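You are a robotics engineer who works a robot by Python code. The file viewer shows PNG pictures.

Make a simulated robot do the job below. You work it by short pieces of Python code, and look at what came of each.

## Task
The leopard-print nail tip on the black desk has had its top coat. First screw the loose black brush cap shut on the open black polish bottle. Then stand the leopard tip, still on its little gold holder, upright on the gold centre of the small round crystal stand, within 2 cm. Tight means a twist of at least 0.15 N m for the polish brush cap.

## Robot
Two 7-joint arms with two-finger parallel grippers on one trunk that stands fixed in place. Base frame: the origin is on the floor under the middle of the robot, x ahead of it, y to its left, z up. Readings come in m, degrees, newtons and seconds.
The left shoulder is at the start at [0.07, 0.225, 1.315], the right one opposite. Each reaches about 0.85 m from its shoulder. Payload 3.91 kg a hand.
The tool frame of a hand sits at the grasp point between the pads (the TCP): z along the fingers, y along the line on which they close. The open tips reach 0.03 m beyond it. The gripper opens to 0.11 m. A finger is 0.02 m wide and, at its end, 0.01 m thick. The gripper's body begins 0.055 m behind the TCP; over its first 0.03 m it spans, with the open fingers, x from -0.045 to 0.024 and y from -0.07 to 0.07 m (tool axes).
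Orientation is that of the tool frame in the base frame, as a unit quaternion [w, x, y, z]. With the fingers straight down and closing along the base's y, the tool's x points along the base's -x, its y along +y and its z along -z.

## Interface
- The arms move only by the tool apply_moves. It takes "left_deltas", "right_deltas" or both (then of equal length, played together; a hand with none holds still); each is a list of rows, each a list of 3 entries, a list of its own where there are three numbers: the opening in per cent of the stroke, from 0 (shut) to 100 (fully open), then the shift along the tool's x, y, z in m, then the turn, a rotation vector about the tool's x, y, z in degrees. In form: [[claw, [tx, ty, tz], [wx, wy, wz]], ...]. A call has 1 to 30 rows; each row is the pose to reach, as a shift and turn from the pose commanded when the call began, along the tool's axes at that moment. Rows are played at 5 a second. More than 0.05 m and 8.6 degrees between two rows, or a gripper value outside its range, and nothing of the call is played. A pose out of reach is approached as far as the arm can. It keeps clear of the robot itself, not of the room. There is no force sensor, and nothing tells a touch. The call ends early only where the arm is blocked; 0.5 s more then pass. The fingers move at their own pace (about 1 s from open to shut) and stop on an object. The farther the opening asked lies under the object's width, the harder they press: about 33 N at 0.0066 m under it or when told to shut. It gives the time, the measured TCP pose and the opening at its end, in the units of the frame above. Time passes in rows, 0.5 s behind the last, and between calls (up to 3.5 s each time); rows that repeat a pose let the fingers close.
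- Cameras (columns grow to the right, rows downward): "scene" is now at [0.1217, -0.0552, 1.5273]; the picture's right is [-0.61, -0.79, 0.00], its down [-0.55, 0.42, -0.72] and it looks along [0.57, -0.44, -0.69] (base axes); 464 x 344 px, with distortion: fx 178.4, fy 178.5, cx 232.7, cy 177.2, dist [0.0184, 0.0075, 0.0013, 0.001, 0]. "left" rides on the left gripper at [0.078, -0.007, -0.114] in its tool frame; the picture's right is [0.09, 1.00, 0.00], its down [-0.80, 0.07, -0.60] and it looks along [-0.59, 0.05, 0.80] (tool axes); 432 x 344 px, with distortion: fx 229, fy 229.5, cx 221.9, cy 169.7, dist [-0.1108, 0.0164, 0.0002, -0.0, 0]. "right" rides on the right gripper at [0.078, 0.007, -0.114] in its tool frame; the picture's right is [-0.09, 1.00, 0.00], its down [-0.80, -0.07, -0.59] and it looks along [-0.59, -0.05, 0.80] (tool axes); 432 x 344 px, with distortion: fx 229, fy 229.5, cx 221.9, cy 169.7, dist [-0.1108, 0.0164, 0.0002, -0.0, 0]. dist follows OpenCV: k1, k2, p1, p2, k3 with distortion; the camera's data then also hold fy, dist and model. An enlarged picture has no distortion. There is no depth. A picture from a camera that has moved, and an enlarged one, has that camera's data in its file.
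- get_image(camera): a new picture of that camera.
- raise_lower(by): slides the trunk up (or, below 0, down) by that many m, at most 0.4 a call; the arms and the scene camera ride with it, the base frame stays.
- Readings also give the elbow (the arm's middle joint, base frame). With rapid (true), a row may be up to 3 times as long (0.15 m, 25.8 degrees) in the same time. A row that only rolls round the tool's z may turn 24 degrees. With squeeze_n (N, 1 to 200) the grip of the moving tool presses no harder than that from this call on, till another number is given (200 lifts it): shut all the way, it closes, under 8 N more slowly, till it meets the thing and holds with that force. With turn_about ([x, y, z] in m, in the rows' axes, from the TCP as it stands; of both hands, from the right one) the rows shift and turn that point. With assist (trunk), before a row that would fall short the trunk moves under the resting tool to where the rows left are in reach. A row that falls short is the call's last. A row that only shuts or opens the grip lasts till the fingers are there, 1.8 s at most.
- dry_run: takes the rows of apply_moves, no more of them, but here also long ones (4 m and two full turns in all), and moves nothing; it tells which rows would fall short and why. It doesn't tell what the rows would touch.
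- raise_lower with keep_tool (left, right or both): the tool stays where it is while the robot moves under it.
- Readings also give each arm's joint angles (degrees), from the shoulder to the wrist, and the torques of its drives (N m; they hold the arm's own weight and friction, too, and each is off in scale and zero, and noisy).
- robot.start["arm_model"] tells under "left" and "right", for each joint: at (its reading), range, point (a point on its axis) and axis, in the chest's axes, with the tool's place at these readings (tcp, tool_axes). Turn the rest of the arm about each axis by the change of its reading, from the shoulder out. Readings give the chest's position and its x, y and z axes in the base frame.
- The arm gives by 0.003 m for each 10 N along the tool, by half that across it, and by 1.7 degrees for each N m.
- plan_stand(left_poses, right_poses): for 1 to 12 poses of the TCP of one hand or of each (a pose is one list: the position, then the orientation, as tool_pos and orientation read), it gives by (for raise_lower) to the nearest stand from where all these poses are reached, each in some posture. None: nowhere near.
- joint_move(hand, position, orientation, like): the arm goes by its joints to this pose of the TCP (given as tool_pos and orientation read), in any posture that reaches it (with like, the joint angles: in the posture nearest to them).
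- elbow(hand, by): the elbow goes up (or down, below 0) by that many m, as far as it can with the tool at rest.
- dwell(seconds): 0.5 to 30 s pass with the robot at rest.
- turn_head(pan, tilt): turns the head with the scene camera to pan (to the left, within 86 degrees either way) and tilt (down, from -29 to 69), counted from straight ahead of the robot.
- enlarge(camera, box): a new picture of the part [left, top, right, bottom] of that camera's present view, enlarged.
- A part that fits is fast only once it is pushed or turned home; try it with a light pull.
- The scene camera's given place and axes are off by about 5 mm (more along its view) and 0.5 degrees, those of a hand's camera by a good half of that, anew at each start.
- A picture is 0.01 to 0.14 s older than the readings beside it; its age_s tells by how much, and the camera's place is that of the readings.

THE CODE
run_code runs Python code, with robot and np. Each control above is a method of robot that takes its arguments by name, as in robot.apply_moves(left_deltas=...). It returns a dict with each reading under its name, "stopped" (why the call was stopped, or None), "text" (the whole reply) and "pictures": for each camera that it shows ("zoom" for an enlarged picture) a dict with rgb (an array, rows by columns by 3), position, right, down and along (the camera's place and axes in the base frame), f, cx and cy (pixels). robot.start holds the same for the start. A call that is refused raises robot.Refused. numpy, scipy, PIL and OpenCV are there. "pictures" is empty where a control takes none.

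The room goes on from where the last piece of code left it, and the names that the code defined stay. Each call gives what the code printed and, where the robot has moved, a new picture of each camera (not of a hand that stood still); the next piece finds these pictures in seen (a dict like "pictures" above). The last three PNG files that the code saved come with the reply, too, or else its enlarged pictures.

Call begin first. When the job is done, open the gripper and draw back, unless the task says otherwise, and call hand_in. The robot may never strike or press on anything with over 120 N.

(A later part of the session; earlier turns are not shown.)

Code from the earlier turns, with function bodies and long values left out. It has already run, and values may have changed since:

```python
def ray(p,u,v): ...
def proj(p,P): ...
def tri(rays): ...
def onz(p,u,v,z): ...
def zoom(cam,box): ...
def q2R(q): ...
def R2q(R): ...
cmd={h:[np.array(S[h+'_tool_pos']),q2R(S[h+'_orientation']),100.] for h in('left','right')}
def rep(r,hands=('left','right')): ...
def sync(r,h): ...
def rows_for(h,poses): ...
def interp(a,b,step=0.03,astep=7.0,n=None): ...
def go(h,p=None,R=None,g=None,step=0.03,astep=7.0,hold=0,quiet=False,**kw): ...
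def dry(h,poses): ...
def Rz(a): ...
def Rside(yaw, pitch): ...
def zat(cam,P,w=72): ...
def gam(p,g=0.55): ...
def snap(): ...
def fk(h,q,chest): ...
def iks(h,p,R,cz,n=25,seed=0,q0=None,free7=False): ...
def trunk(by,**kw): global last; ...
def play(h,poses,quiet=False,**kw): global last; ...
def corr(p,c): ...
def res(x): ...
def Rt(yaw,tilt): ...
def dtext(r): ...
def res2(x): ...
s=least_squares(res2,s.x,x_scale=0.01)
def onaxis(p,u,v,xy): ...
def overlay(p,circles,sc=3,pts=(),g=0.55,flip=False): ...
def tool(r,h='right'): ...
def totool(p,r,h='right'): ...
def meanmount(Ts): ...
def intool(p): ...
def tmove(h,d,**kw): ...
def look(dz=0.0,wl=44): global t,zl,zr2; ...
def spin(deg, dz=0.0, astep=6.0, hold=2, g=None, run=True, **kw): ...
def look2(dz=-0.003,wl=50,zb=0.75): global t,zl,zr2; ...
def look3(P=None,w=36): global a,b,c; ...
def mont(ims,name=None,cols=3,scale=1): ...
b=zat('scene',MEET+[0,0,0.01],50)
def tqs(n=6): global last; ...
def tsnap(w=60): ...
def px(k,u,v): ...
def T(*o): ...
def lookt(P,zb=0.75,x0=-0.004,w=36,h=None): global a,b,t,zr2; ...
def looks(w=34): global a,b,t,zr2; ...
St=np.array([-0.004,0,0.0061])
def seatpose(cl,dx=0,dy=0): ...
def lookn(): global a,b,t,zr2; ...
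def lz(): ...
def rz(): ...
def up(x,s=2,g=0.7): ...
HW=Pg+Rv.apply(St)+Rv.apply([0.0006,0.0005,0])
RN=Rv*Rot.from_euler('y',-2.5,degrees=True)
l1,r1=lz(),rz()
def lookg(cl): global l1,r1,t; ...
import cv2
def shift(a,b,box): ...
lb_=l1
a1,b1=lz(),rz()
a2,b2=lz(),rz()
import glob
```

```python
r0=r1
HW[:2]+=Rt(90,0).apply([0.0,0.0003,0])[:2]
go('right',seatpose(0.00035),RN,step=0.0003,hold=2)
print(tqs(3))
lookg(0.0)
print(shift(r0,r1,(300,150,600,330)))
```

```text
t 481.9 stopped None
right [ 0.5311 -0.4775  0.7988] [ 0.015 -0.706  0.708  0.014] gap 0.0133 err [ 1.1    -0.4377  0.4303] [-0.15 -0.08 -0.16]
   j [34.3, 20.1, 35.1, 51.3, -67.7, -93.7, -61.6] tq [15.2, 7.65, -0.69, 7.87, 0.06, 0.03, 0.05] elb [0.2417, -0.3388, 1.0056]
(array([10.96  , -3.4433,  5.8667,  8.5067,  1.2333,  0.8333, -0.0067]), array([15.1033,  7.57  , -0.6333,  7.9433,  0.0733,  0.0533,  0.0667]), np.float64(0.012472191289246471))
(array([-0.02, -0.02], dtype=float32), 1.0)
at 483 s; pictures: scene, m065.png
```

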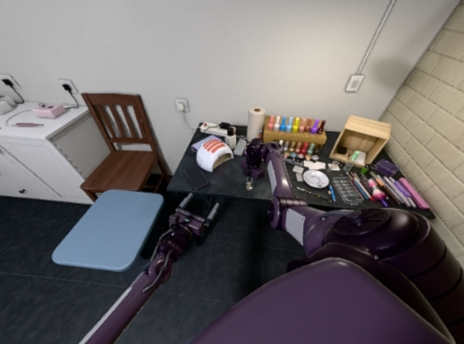

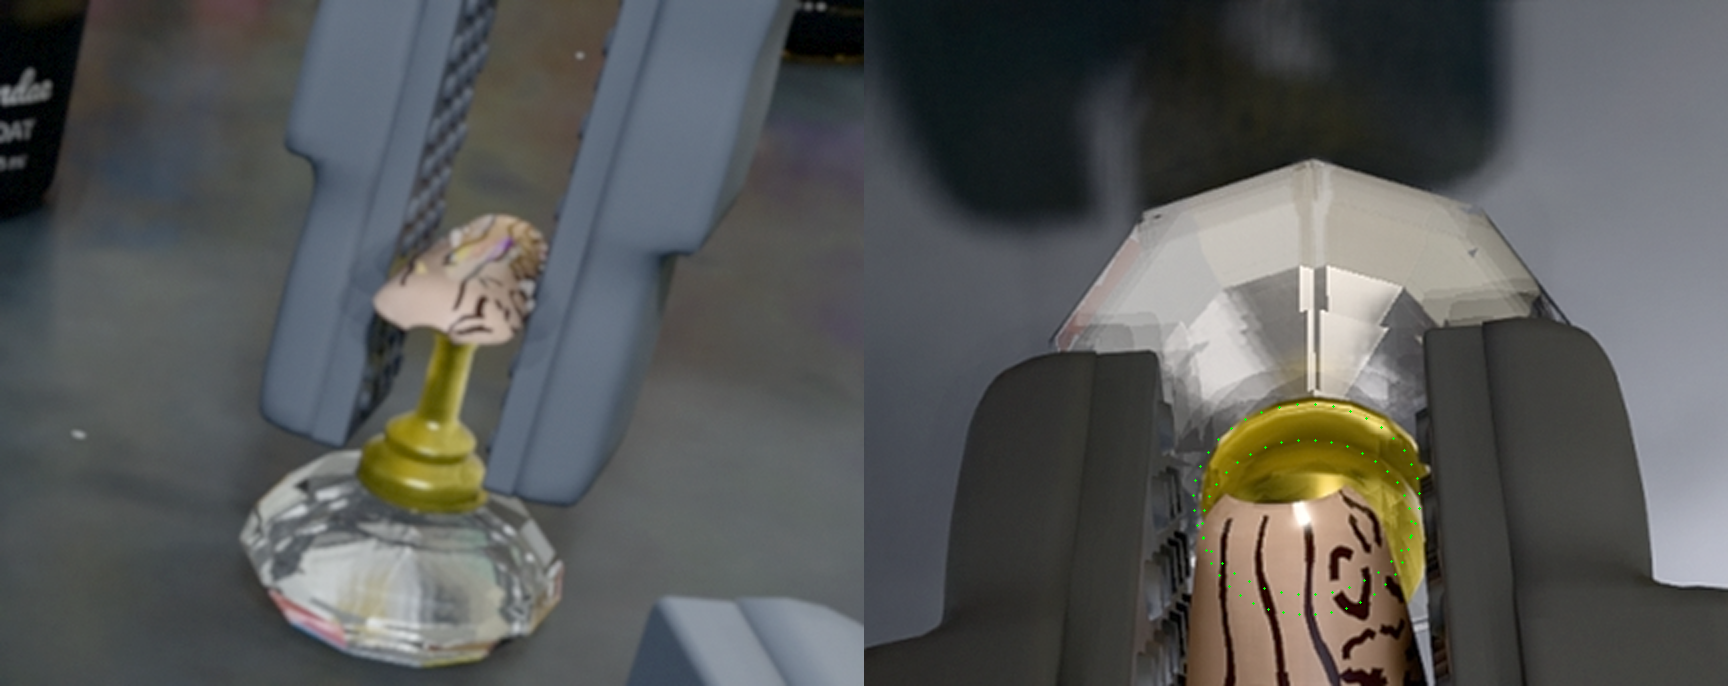

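```python
r0=r1
ps=[(seatpose(0.0010),RN,0),(seatpose(0.0010),RN,0),(seatpose(0.0006),RN,0),(seatpose(0.0003),RN,0),(seatpose(0.0003),RN,0)]
play('right',ps,False)
print(tqs(3))
lookg(0.0)
print(shift(r0,r1,(300,150,600,330)))
```

```text
t 484.5 stopped None
right [ 0.5309 -0.4775  0.799 ] [ 0.015 -0.706  0.708  0.014] gap 0.0133 err [ 0.9    -0.4377  0.6803] [-0.15 -0.08 -0.16]
   j [34.3, 20.0, 35.2, 51.4, -67.8, -93.8, -61.6] tq [14.97, 7.55, -0.64, 7.88, 0.07, 0.05, 0.07] elb [0.2417, -0.3388, 1.0056]
(array([11.0067, -3.35  ,  5.8533,  8.3933,  1.2567,  0.8333, -0.03  ]), array([14.9867,  7.4067, -0.6467,  7.88  ,  0.0633,  0.02  ,  0.0733]), np.float64(0.004714045207910314))
(array([-7.11, -5.  ], dtype=float32), 0.995)
at 486 s; pictures: scene, m066.png
```

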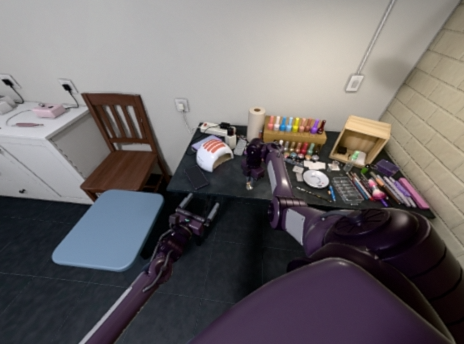

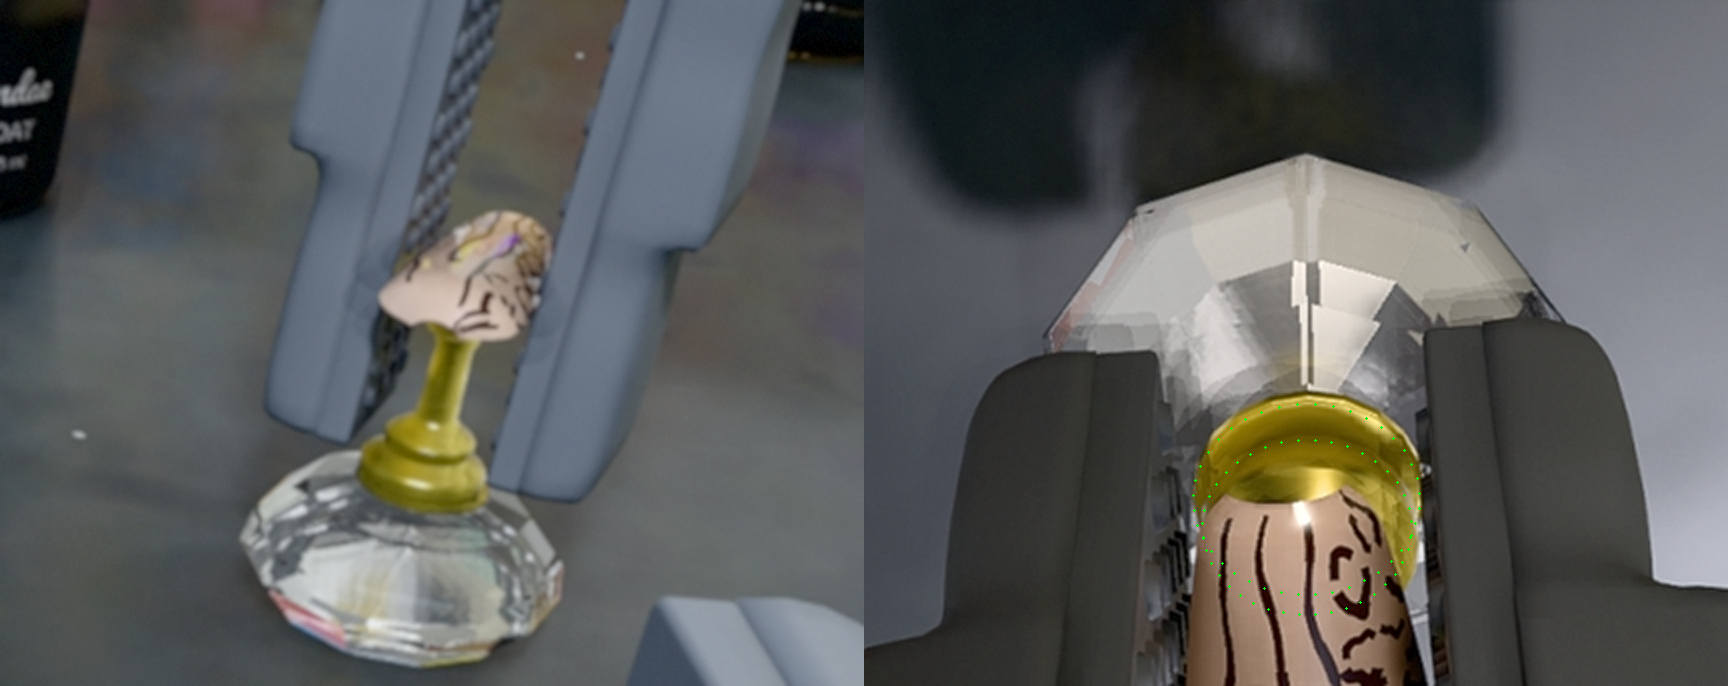

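```python
r0=r1; l0=l1
ps=[(seatpose(-0.00025),RN,0)]*3
play('right',ps,False)
print(tqs(3))
lookg(0.0)
print(shift(r0,r1,(300,150,600,330)), 'finger',shift(l0,l1,(560,200,720,500)),'vs pinched',shift(lb_,l1,(400,230,530,330)),'stand',shift(lb_,l1,(230,530,570,680)))
```

```text
t 486.7 stopped None
right [ 0.5304 -0.4778  0.798 ] [ 0.015 -0.706  0.708  0.014] gap 0.0133 err [ 0.4    -0.7377  0.2303] [-0.15 -0.08 -0.16]
   j [34.2, 20.0, 35.2, 51.5, -67.8, -93.8, -61.6] tq [14.75, 7.84, -0.61, 7.92, 0.05, 0.03, 0.05] elb [0.2402, -0.3391, 1.0044]
(array([11.1033, -3.3233,  6.0433,  8.47  ,  1.2533,  0.84  , -0.02  ]), array([15.0933,  7.43  , -0.6867,  7.9367,  0.0633,  0.0467,  0.06  ]), np.float64(0.0))
(array([-3.51,  5.41], dtype=float32), 0.997) finger (array([-0.03,  6.95], dtype=float32), 0.976) vs pinched (array([6.12, 2.5 ], dtype=float32), 0.984) stand (array([1.46, 1.61], dtype=float32), 0.991)
at 488 s; pictures: scene, m067.png
```

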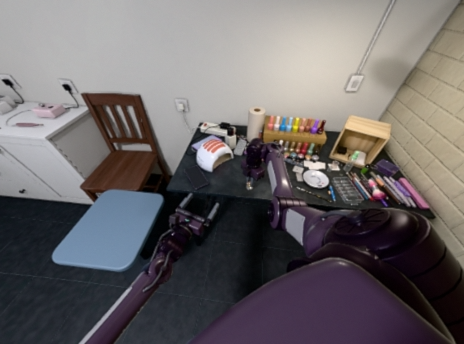

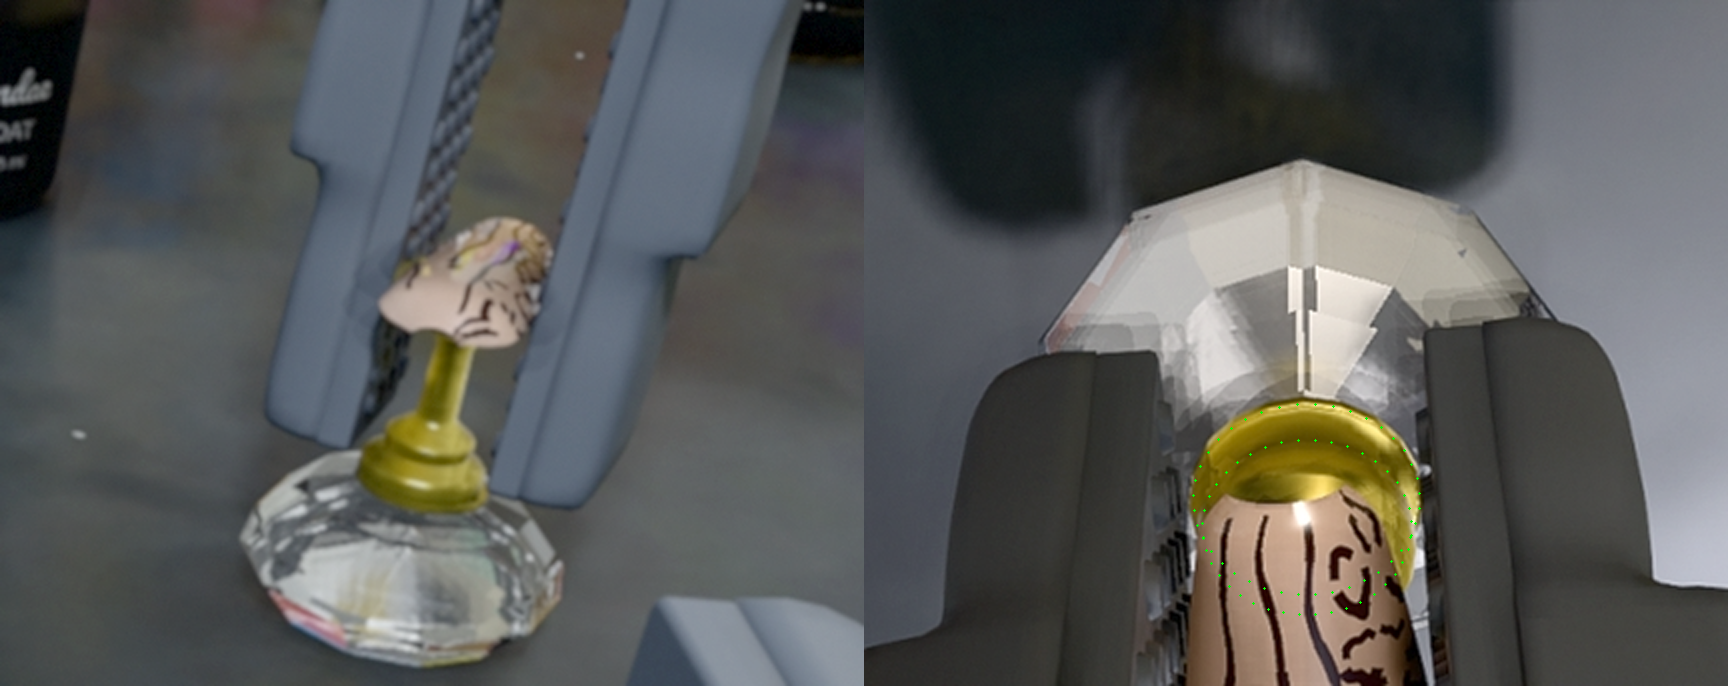

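```python
go('right',g=16,hold=4)
robot.dwell(seconds=1.0)
lookg(0.0)
```

```text
t 489.8 stopped None
right [ 0.5317 -0.478   0.7974] [ 0.015 -0.706  0.707  0.016] gap 0.0175 err [ 1.7    -0.9377 -0.3697] [ 0.01  0.08 -0.08]
   j [34.3, 20.1, 35.0, 51.1, -67.6, -93.6, -61.7] tq [15.01, 7.42, -0.59, 7.99, 0.09, 0.04, 0.08] elb [0.2391, -0.3402, 1.0056]
at 491 s; pictures: scene, right, m068.png
```

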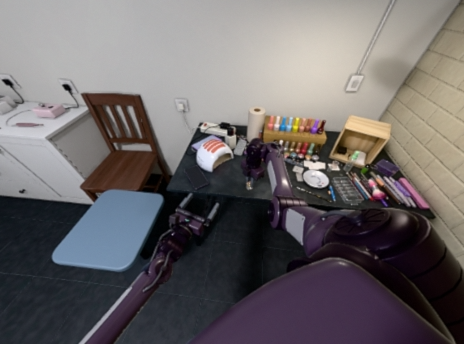

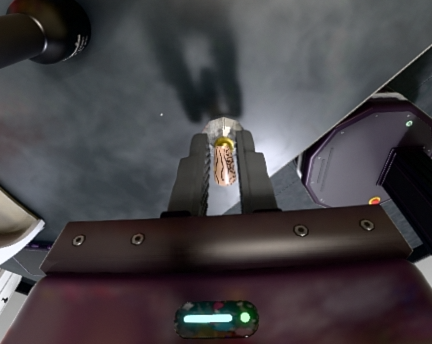

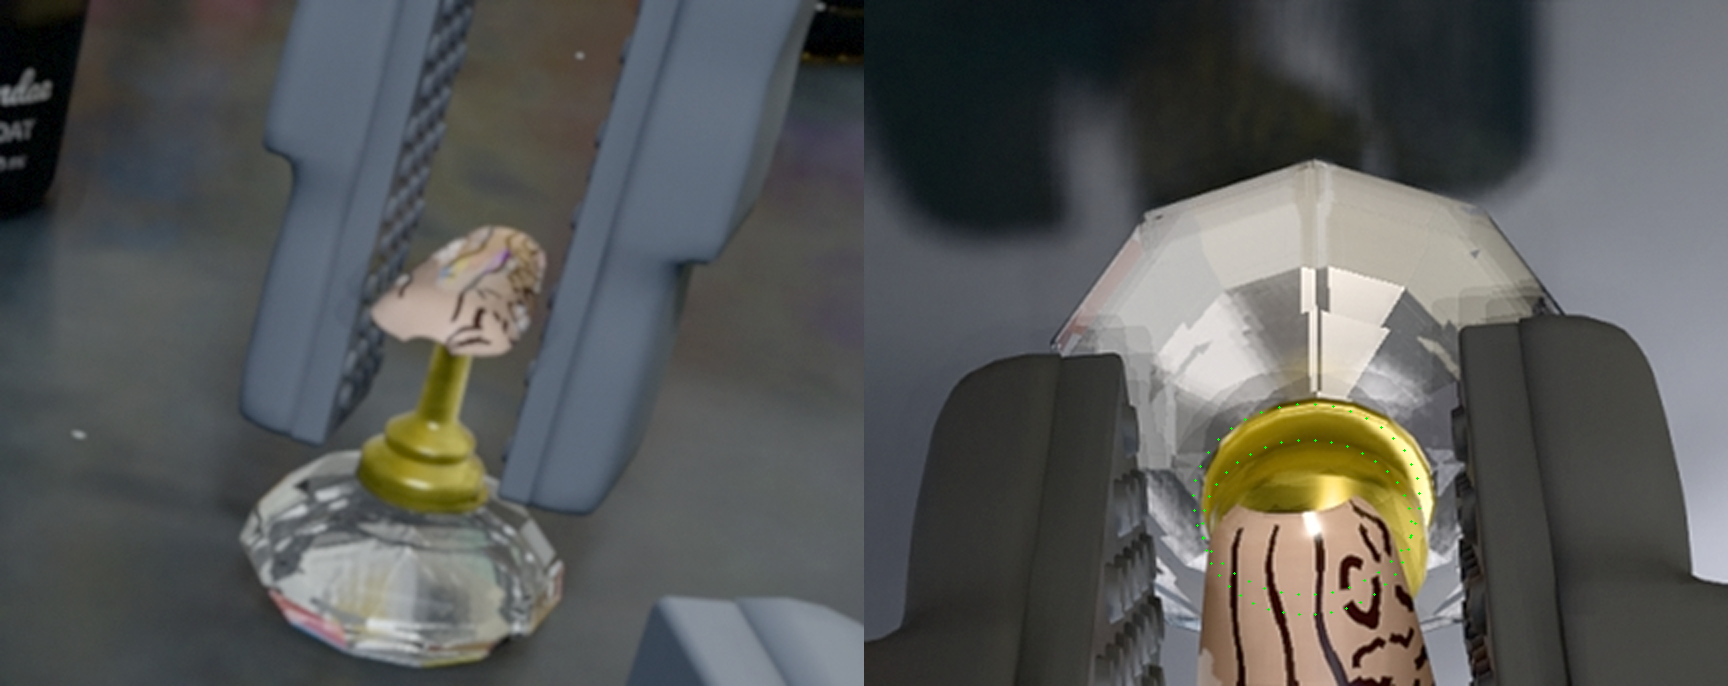

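```python
l0=l1
go('right',g=32,hold=4,squeeze_n=6)
robot.dwell(seconds=3.0)
l1=lz(); r1=zoom('right',[174,108,276,200])
mont([up(l1),up(r1)],cols=2)
print('tip',shift(l0,l1,(410,240,520,345)),'stand',shift(l0,l1,(230,530,570,680)))
```

```text
t 492.4 stopped None
right [ 0.5316 -0.478   0.7977] [ 0.014 -0.706  0.707  0.017] gap 0.0355 err [ 1.6    -0.9377 -0.0697] [ 0.01  0.24 -0.08]
   j [34.4, 20.1, 35.1, 51.1, -67.6, -93.8, -61.7] tq [14.98, 7.52, -0.65, 7.82, 0.08, 0.04, 0.07] elb [0.2391, -0.3402, 1.0056]
tip (array([ 0.35, -0.18], dtype=float32), 0.943) stand (array([0.96, 0.37], dtype=float32), 0.801)
at 495 s; pictures: scene, right, m069.png
```

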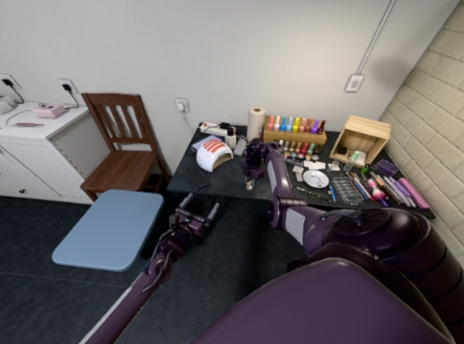

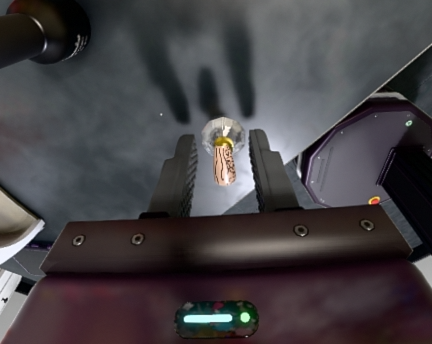

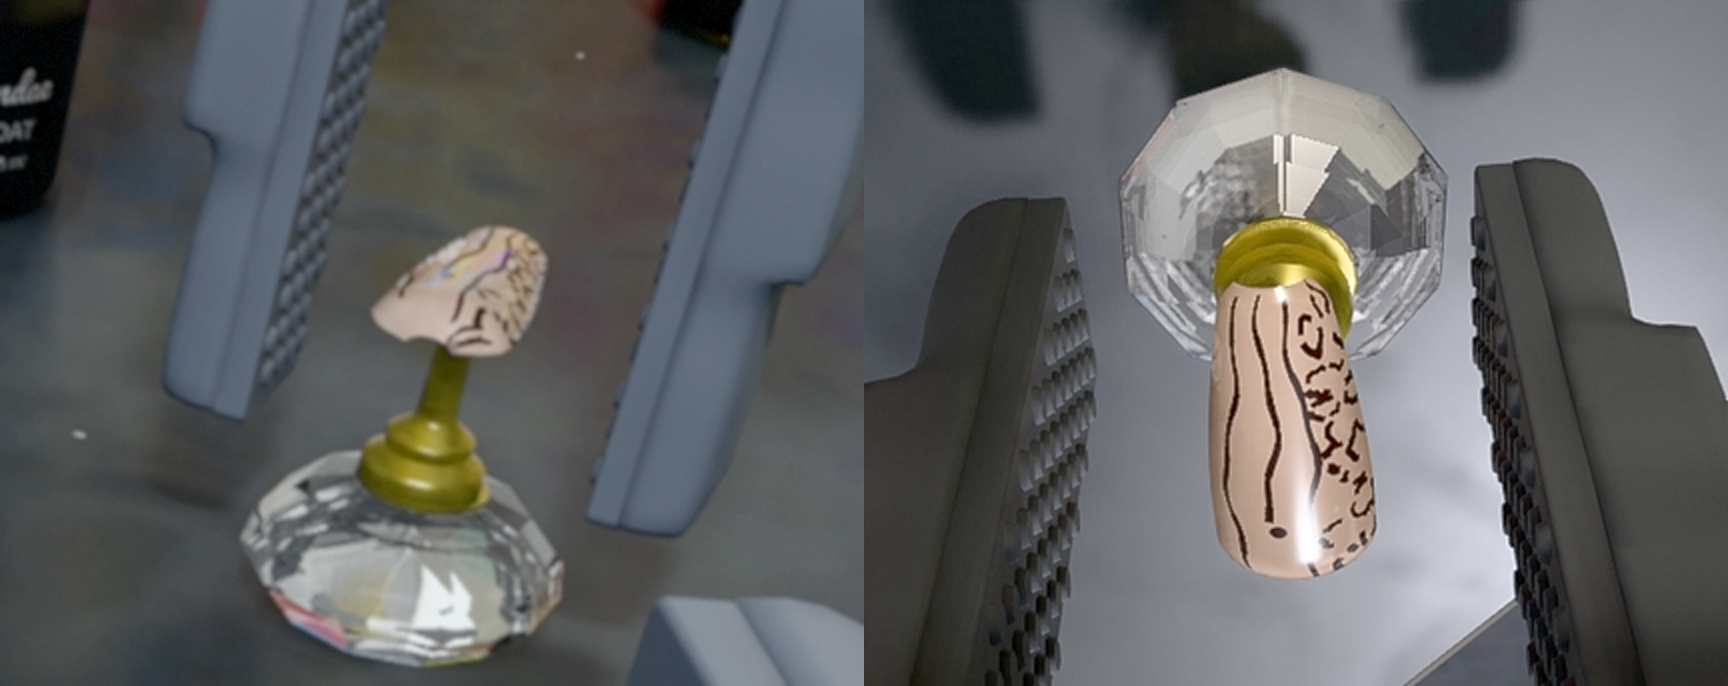

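```python
l0=l1
p=cmd['right'][0]
go('right',p+[0,0,0.06],RN,step=0.006,hold=1)
robot.dwell(seconds=10.0)
l1=lz(); r1=zat('right',np.array([0.531,-0.473,0.778]),60)
mont([up(l1),up(r1)],cols=2)
print('tip',shift(l0,l1,(410,240,520,345)),'stand',shift(l0,l1,(230,530,570,680)))
```

```text
t 497.9 stopped None
right [ 0.5305 -0.4783  0.8588] [ 0.015 -0.707  0.707  0.017] gap 0.0355 err [ 0.5    -1.2377  1.0303] [0.09 0.16 0.  ]
   j [39.3, 11.9, 47.9, 61.4, -66.8, -111.3, -69.3] tq [16.19, 6.72, -2.88, 7.16, 0.12, 0.06, 0.02] elb [0.2651, -0.304, 1.0097]
tip (array([-0.02, -0.36], dtype=float32), 0.925) stand (array([-0.08,  0.24], dtype=float32), 0.992)
at 508 s; pictures: scene, right, m070.png
```

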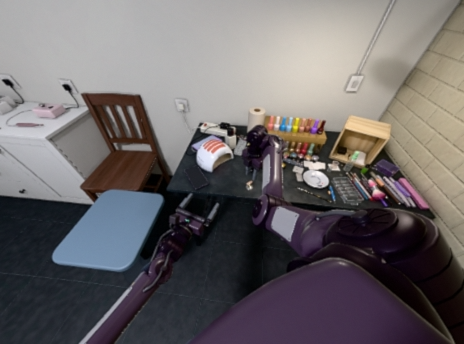

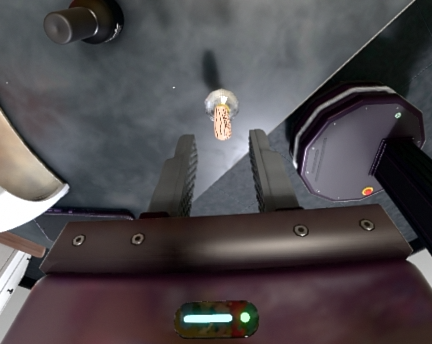

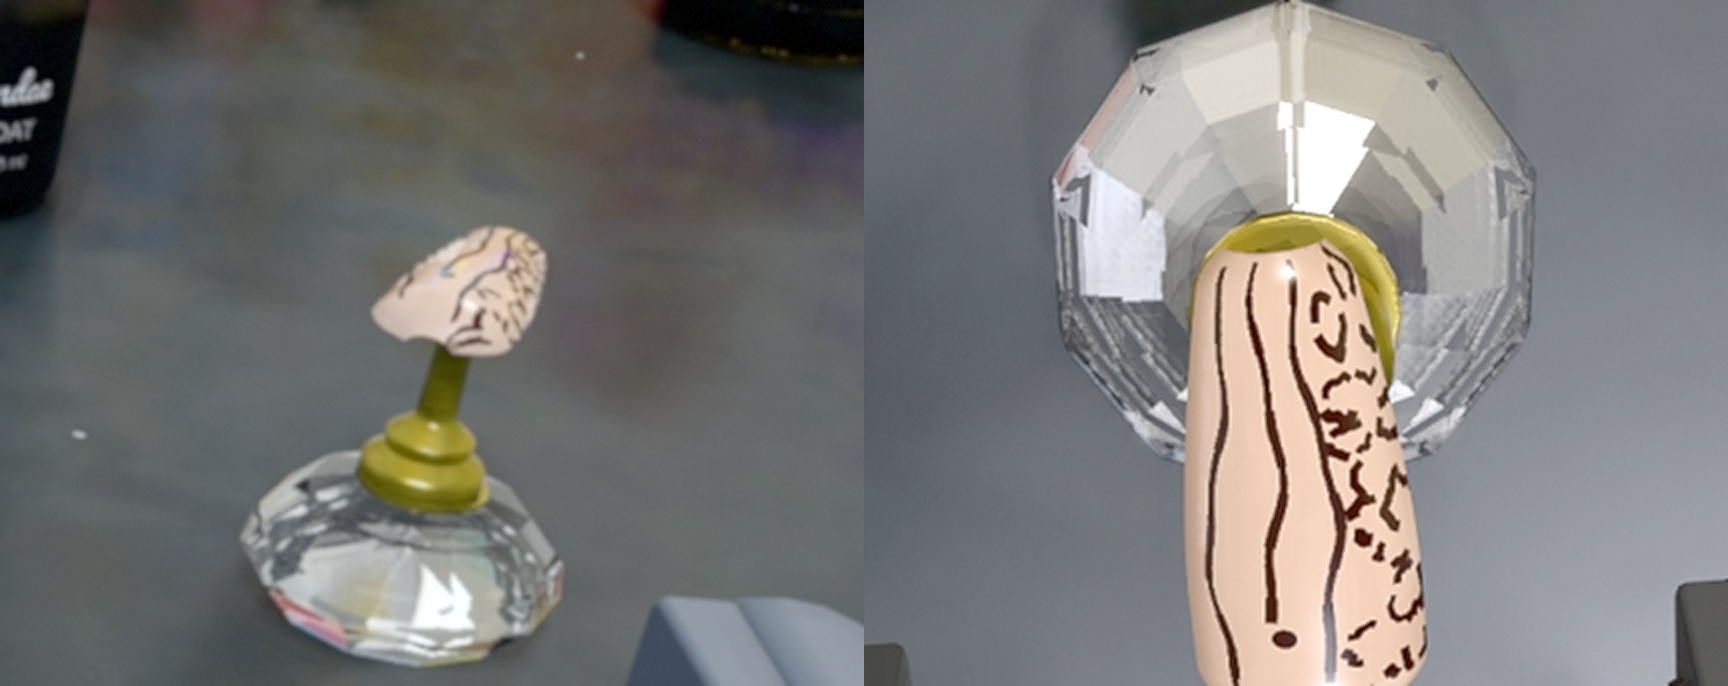

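```python
l0=l1
p=cmd['right'][0]
go('right',p+[0,0,0.05],RN,step=0.01,hold=1)
go('right',g=100,hold=5,squeeze_n=200)
go('right',np.array([0.48,-0.46,0.94]),RN,step=0.01,hold=1)
l0=lz()
robot.dwell(seconds=30.0)
robot.dwell(seconds=30.0)
l1=lz()
print('tip',shift(l0,l1,(360,215,560,365)),'stand',shift(l0,l1,(230,530,570,680)))
b=zat('left',np.array([0.617,-0.559,0.785]),90)
r1=zat('right',np.array([0.531,-0.473,0.778]),60)
s=zat('scene',np.array([0.56,-0.50,0.78]),80)
mont([up(l1),up(b),up(r1),up(s)],cols=2)
```

```text
t 509.8 stopped None
right [ 0.5317 -0.4772  0.9085] [ 0.014 -0.706  0.707  0.015] gap 0.0355 err [ 1.7    -0.1377  0.7303] [-0.15  0.08 -0.08]
   j [37.7, 9.3, 42.3, 73.9, -41.2, -115.8, -90.9] tq [15.6, 5.49, -2.94, 7.79, -0.02, -0.04, 0.11] elb [0.2598, -0.2866, 1.0025]
t 511.9 stopped None
right [ 0.5317 -0.4779  0.908 ] [-0.015  0.709 -0.705 -0.015] gap 0.11 err [ 1.7    -0.8377  0.2303] [-0.07 -0.01  0.32]
   j [37.7, 9.2, 42.5, 73.9, -41.5, -115.8, -91.2] tq [15.39, 5.85, -3.08, 7.66, 0.08, 0.01, 0.06] elb [0.2601, -0.2851, 1.001]
NOTE None ['right hand out of reach, approached as far as the arm can: row 3 (row 3: joint 6 at its end (1 is at the shoulder); short by 0.008 m and 0.0 degrees)']
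t 512.8 stopped None
right [ 0.5151 -0.4714  0.9163] [ 0.014 -0.706  0.708  0.015] gap 0.11 err [ 35.1 -11.4 -23.7] [-0.15  0.08 -0.16]
   j [29.0, 12.7, 29.1, 83.3, -4.3, -115.7, -117.4] tq [14.76, 6.76, -1.16, 8.07, 0.1, -0.08, 0.06] elb [0.2261, -0.2992, 0.9789]
Traceback (most recent call last):
  File "code116", line 5, in <module>
    go('right',np.array([0.48,-0.46,0.94]),RN,step=0.01,hold=1)
    ~~^^^^^^^^^^^^^^^^^^^^^^^^^^^^^^^^^^^^^^^^^^^^^^^^^^^^^^^^^
  File "code4", line 39, in go
    return play(h,ps,quiet,**kw)
  File "code15", line 14, in play
    sync(r,h); raise RuntimeError('move fell short')
               ^^^^^^^^^^^^^^^^^^^^^^^^^^^^^^^^^^^^^
RuntimeError: move fell short
at 513 s; pictures: scene, right, left
```

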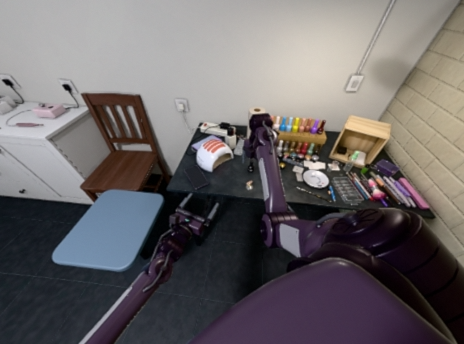

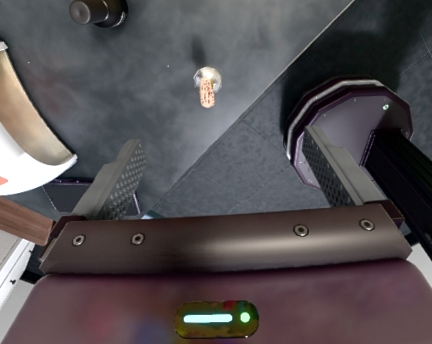

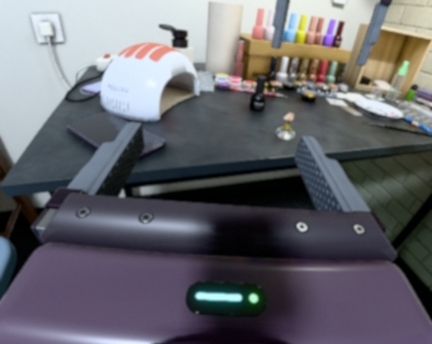

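```python
l0=lz()
robot.dwell(seconds=30.0)
robot.dwell(seconds=30.0)
l1=lz()
print('tip',shift(l0,l1,(360,215,560,365)),'stand',shift(l0,l1,(230,530,570,680)))
b=zat('left',np.array([0.617,-0.559,0.785]),90)
r1=zat('right',np.array([0.531,-0.473,0.778]),60)
s=zat('scene',np.array([0.56,-0.50,0.78]),80)
mont([up(l1),up(b),up(r1),up(s)],cols=2)
```

```text
tip (array([2.55, 2.79], dtype=float32), 0.996) stand (array([2.54, 2.61], dtype=float32), 0.998)
at 573 s; pictures: scene, left, m071.png
```

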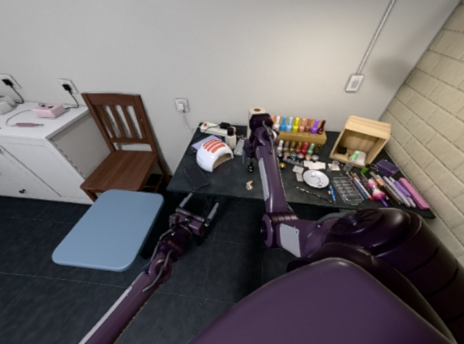

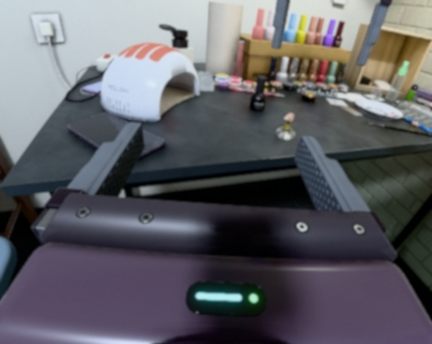

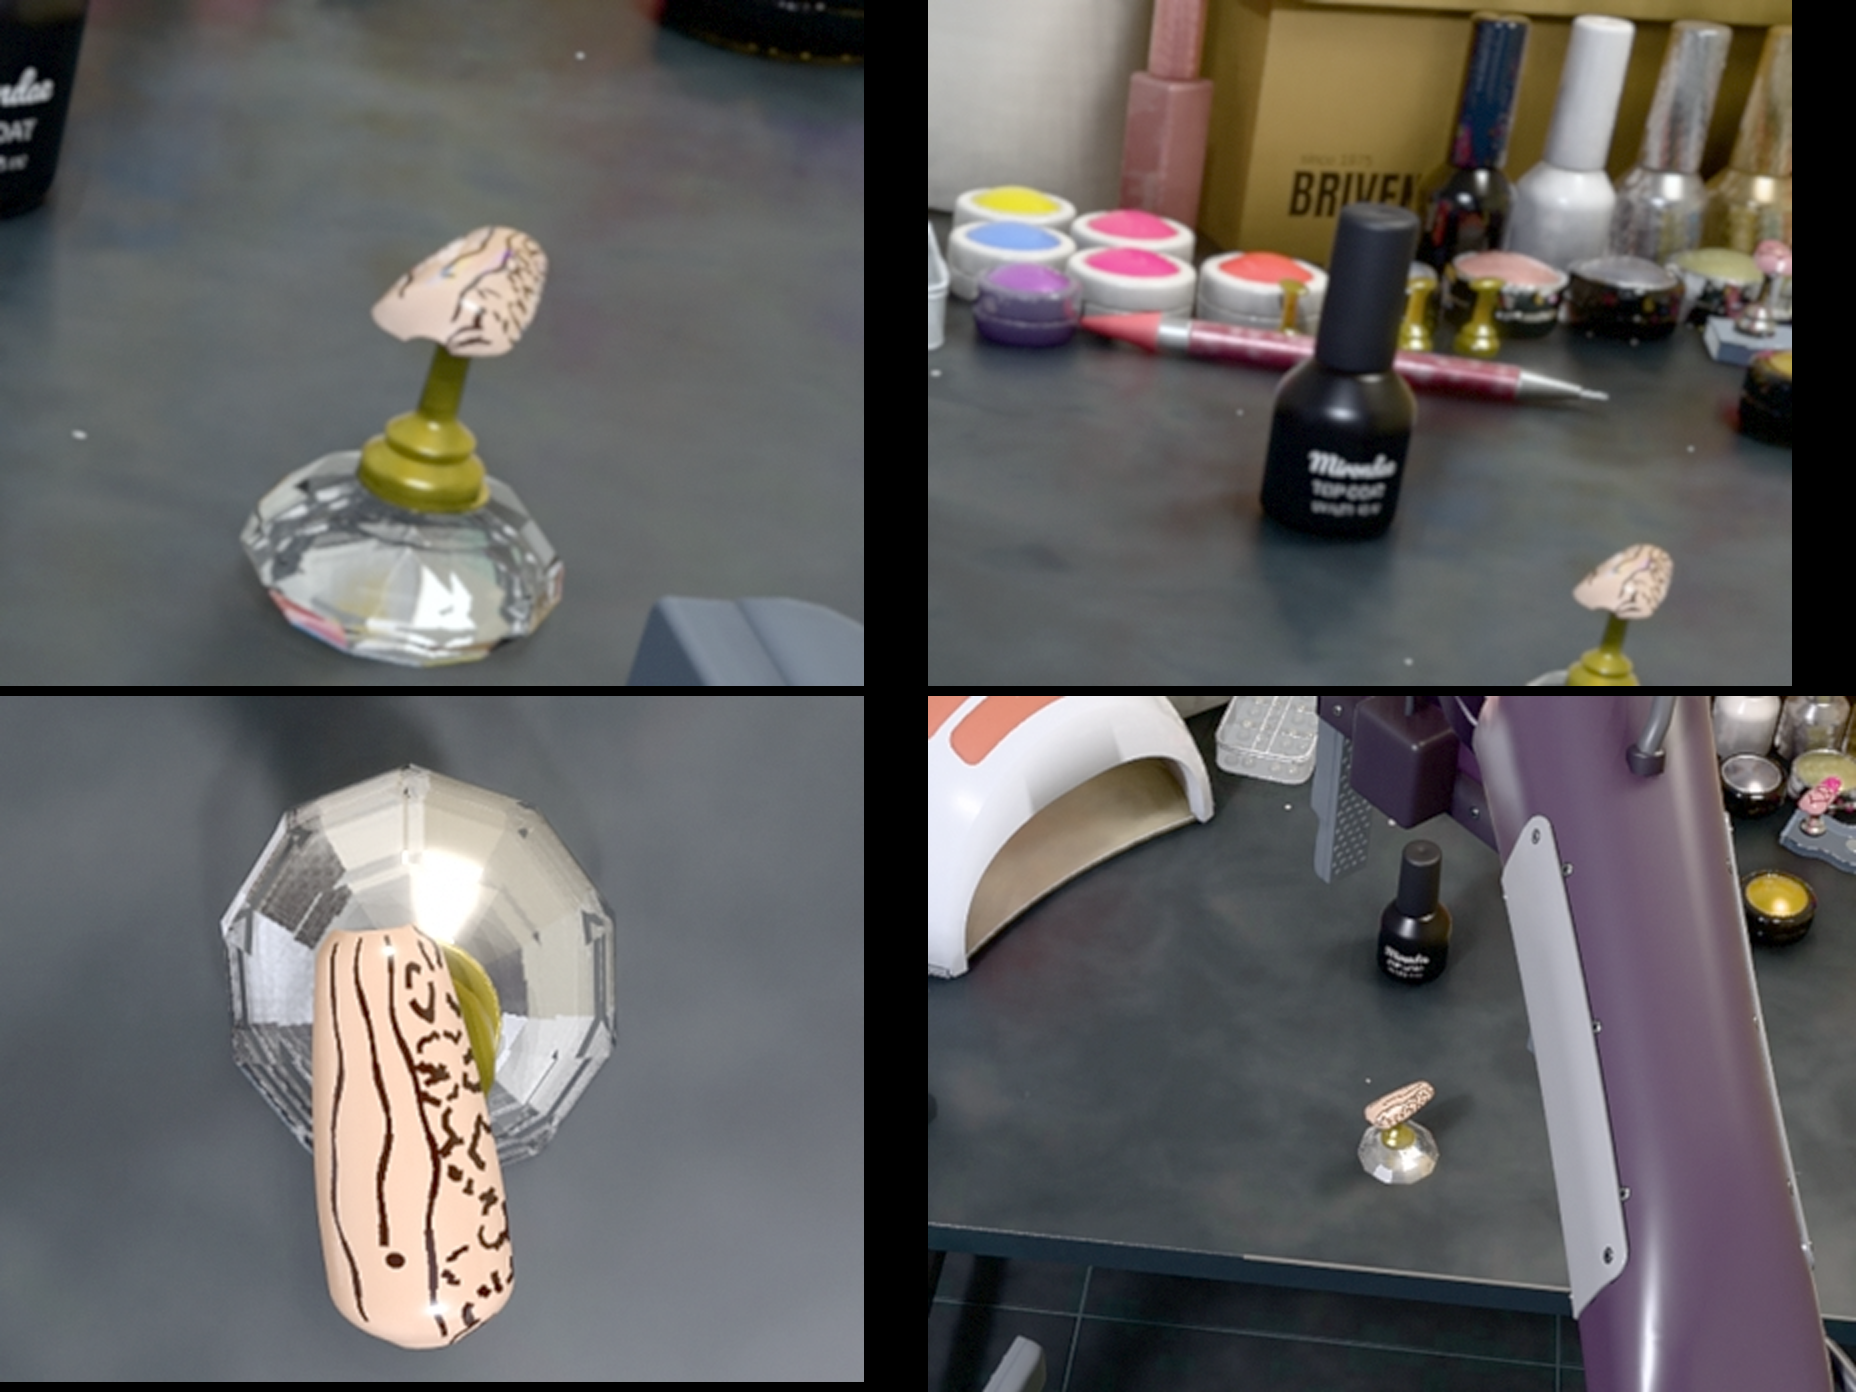

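```python
r=robot.raise_lower(by=0.12)
print(r['stopped'],r['right_tool_pos'],r['left_tool_pos'],r['right_finger_gap'],r['left_finger_gap'],r['chest position'])
robot.dwell(seconds=3)
s=zat('scene',np.array([0.56,-0.50,0.78]),60)
r1=zat('right',np.array([0.56,-0.50,0.778]),130)
w=zoom('scene',[160,100,440,260])
st=robot.start['pictures']['scene']['rgb']
st=cv2.resize(np.asarray(st)[90:297,160:440],(864,640),interpolation=cv2.INTER_CUBIC)
mont([up(s),up(r1),up(w),st],cols=2)
```

```text
None [0.5162, -0.4713, 1.036] [0.5198, -0.2014, 0.9698] 0.11 0.1096 [0.0062, -0.0024, 1.3441]
at 578 s; pictures: scene, right, left, m072.png
```

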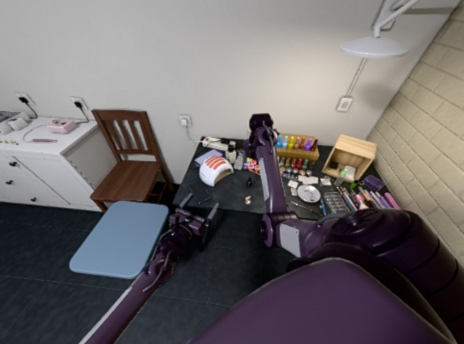

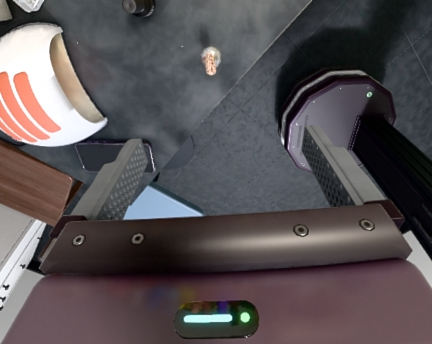

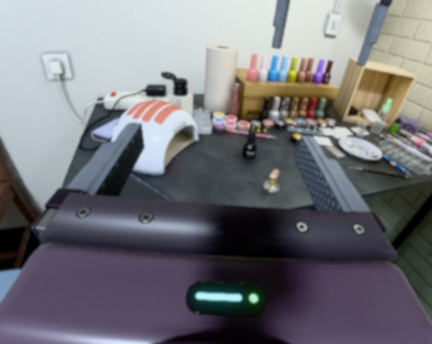

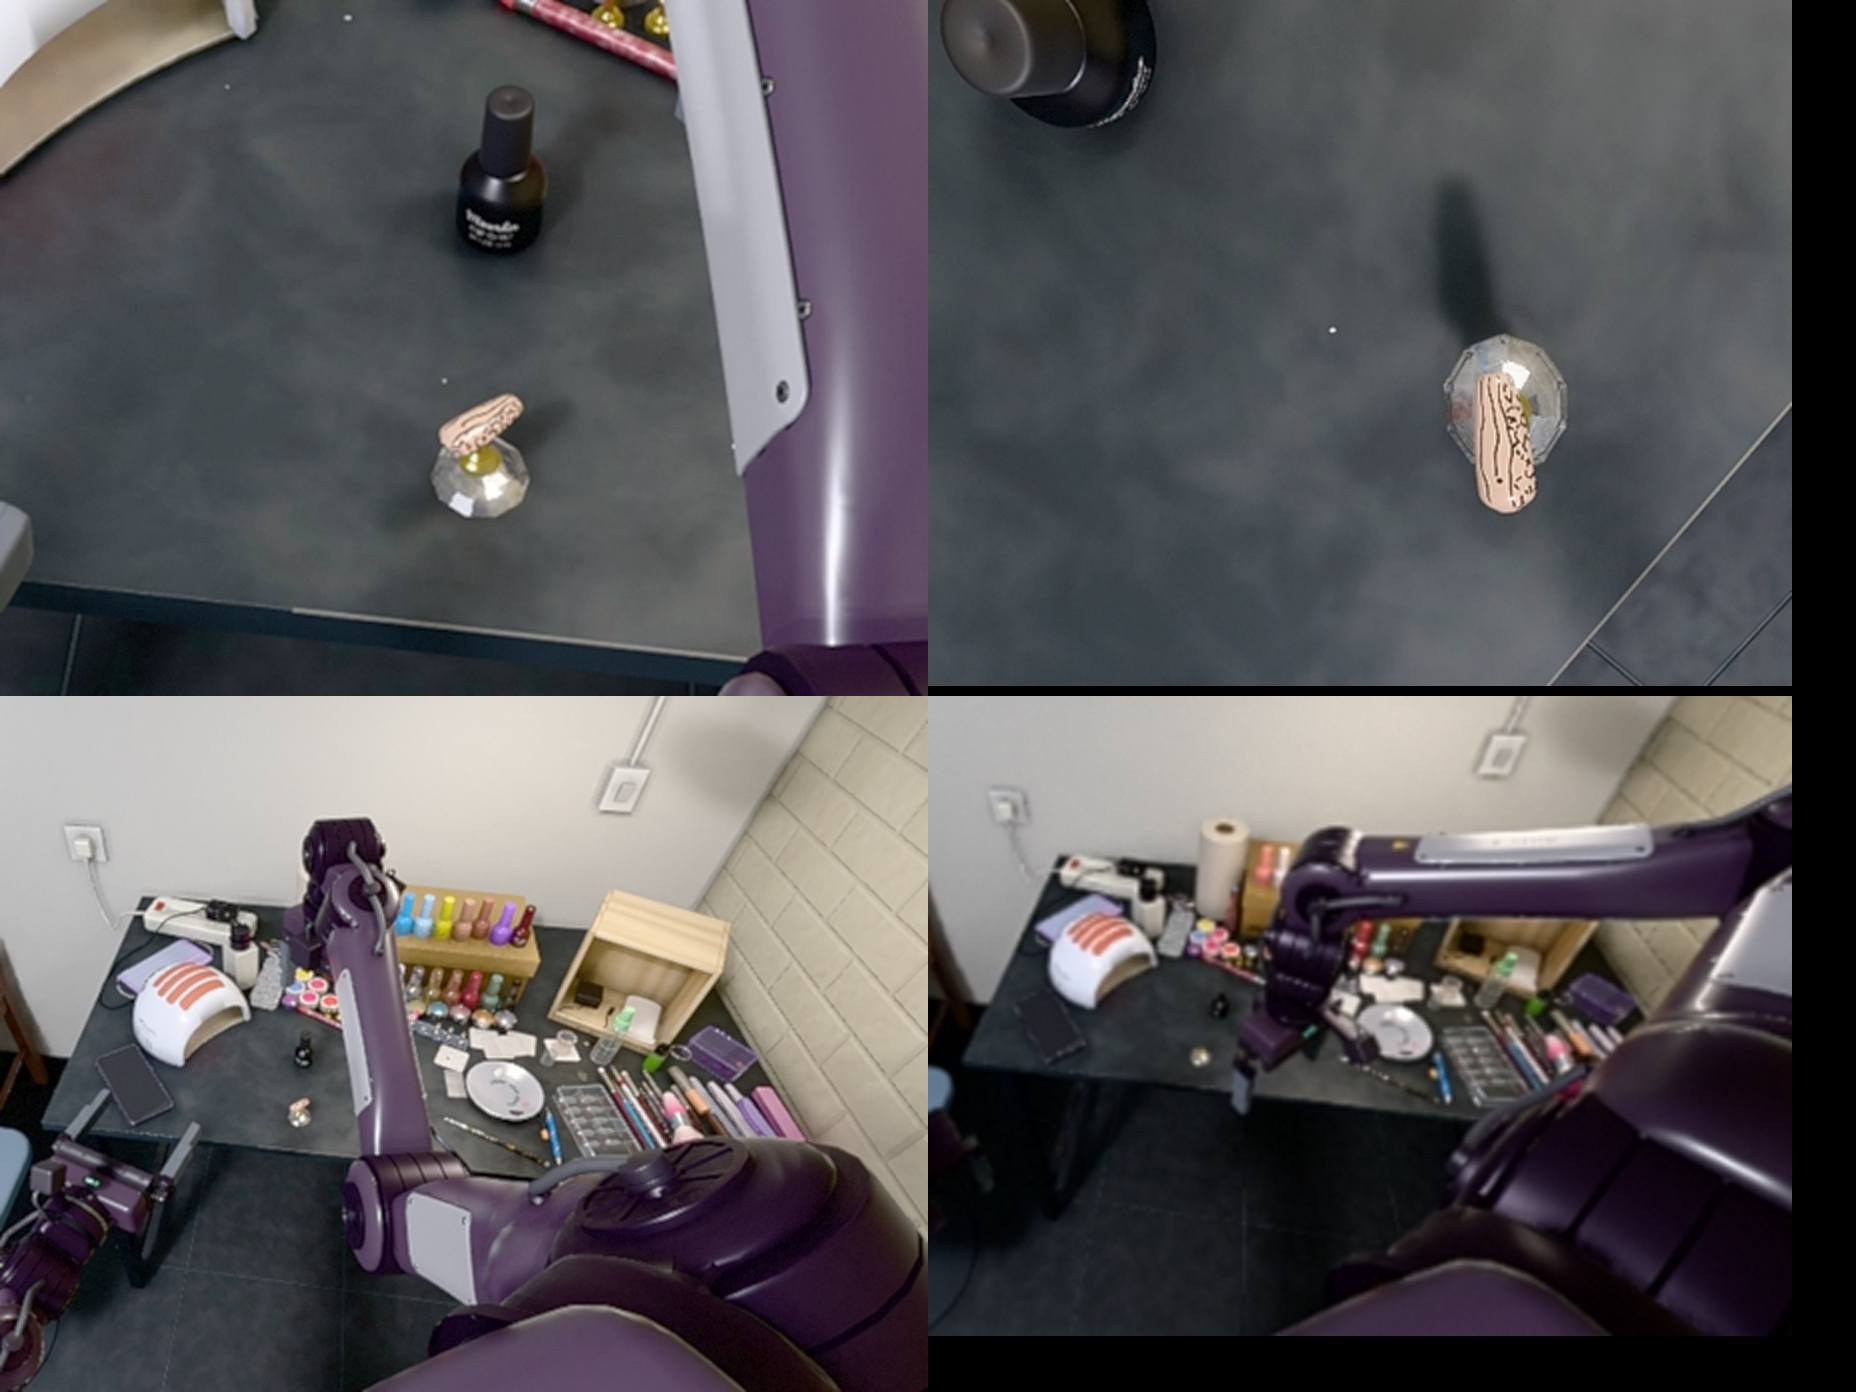

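Request:
hand_in()

```text
Handed in.
```

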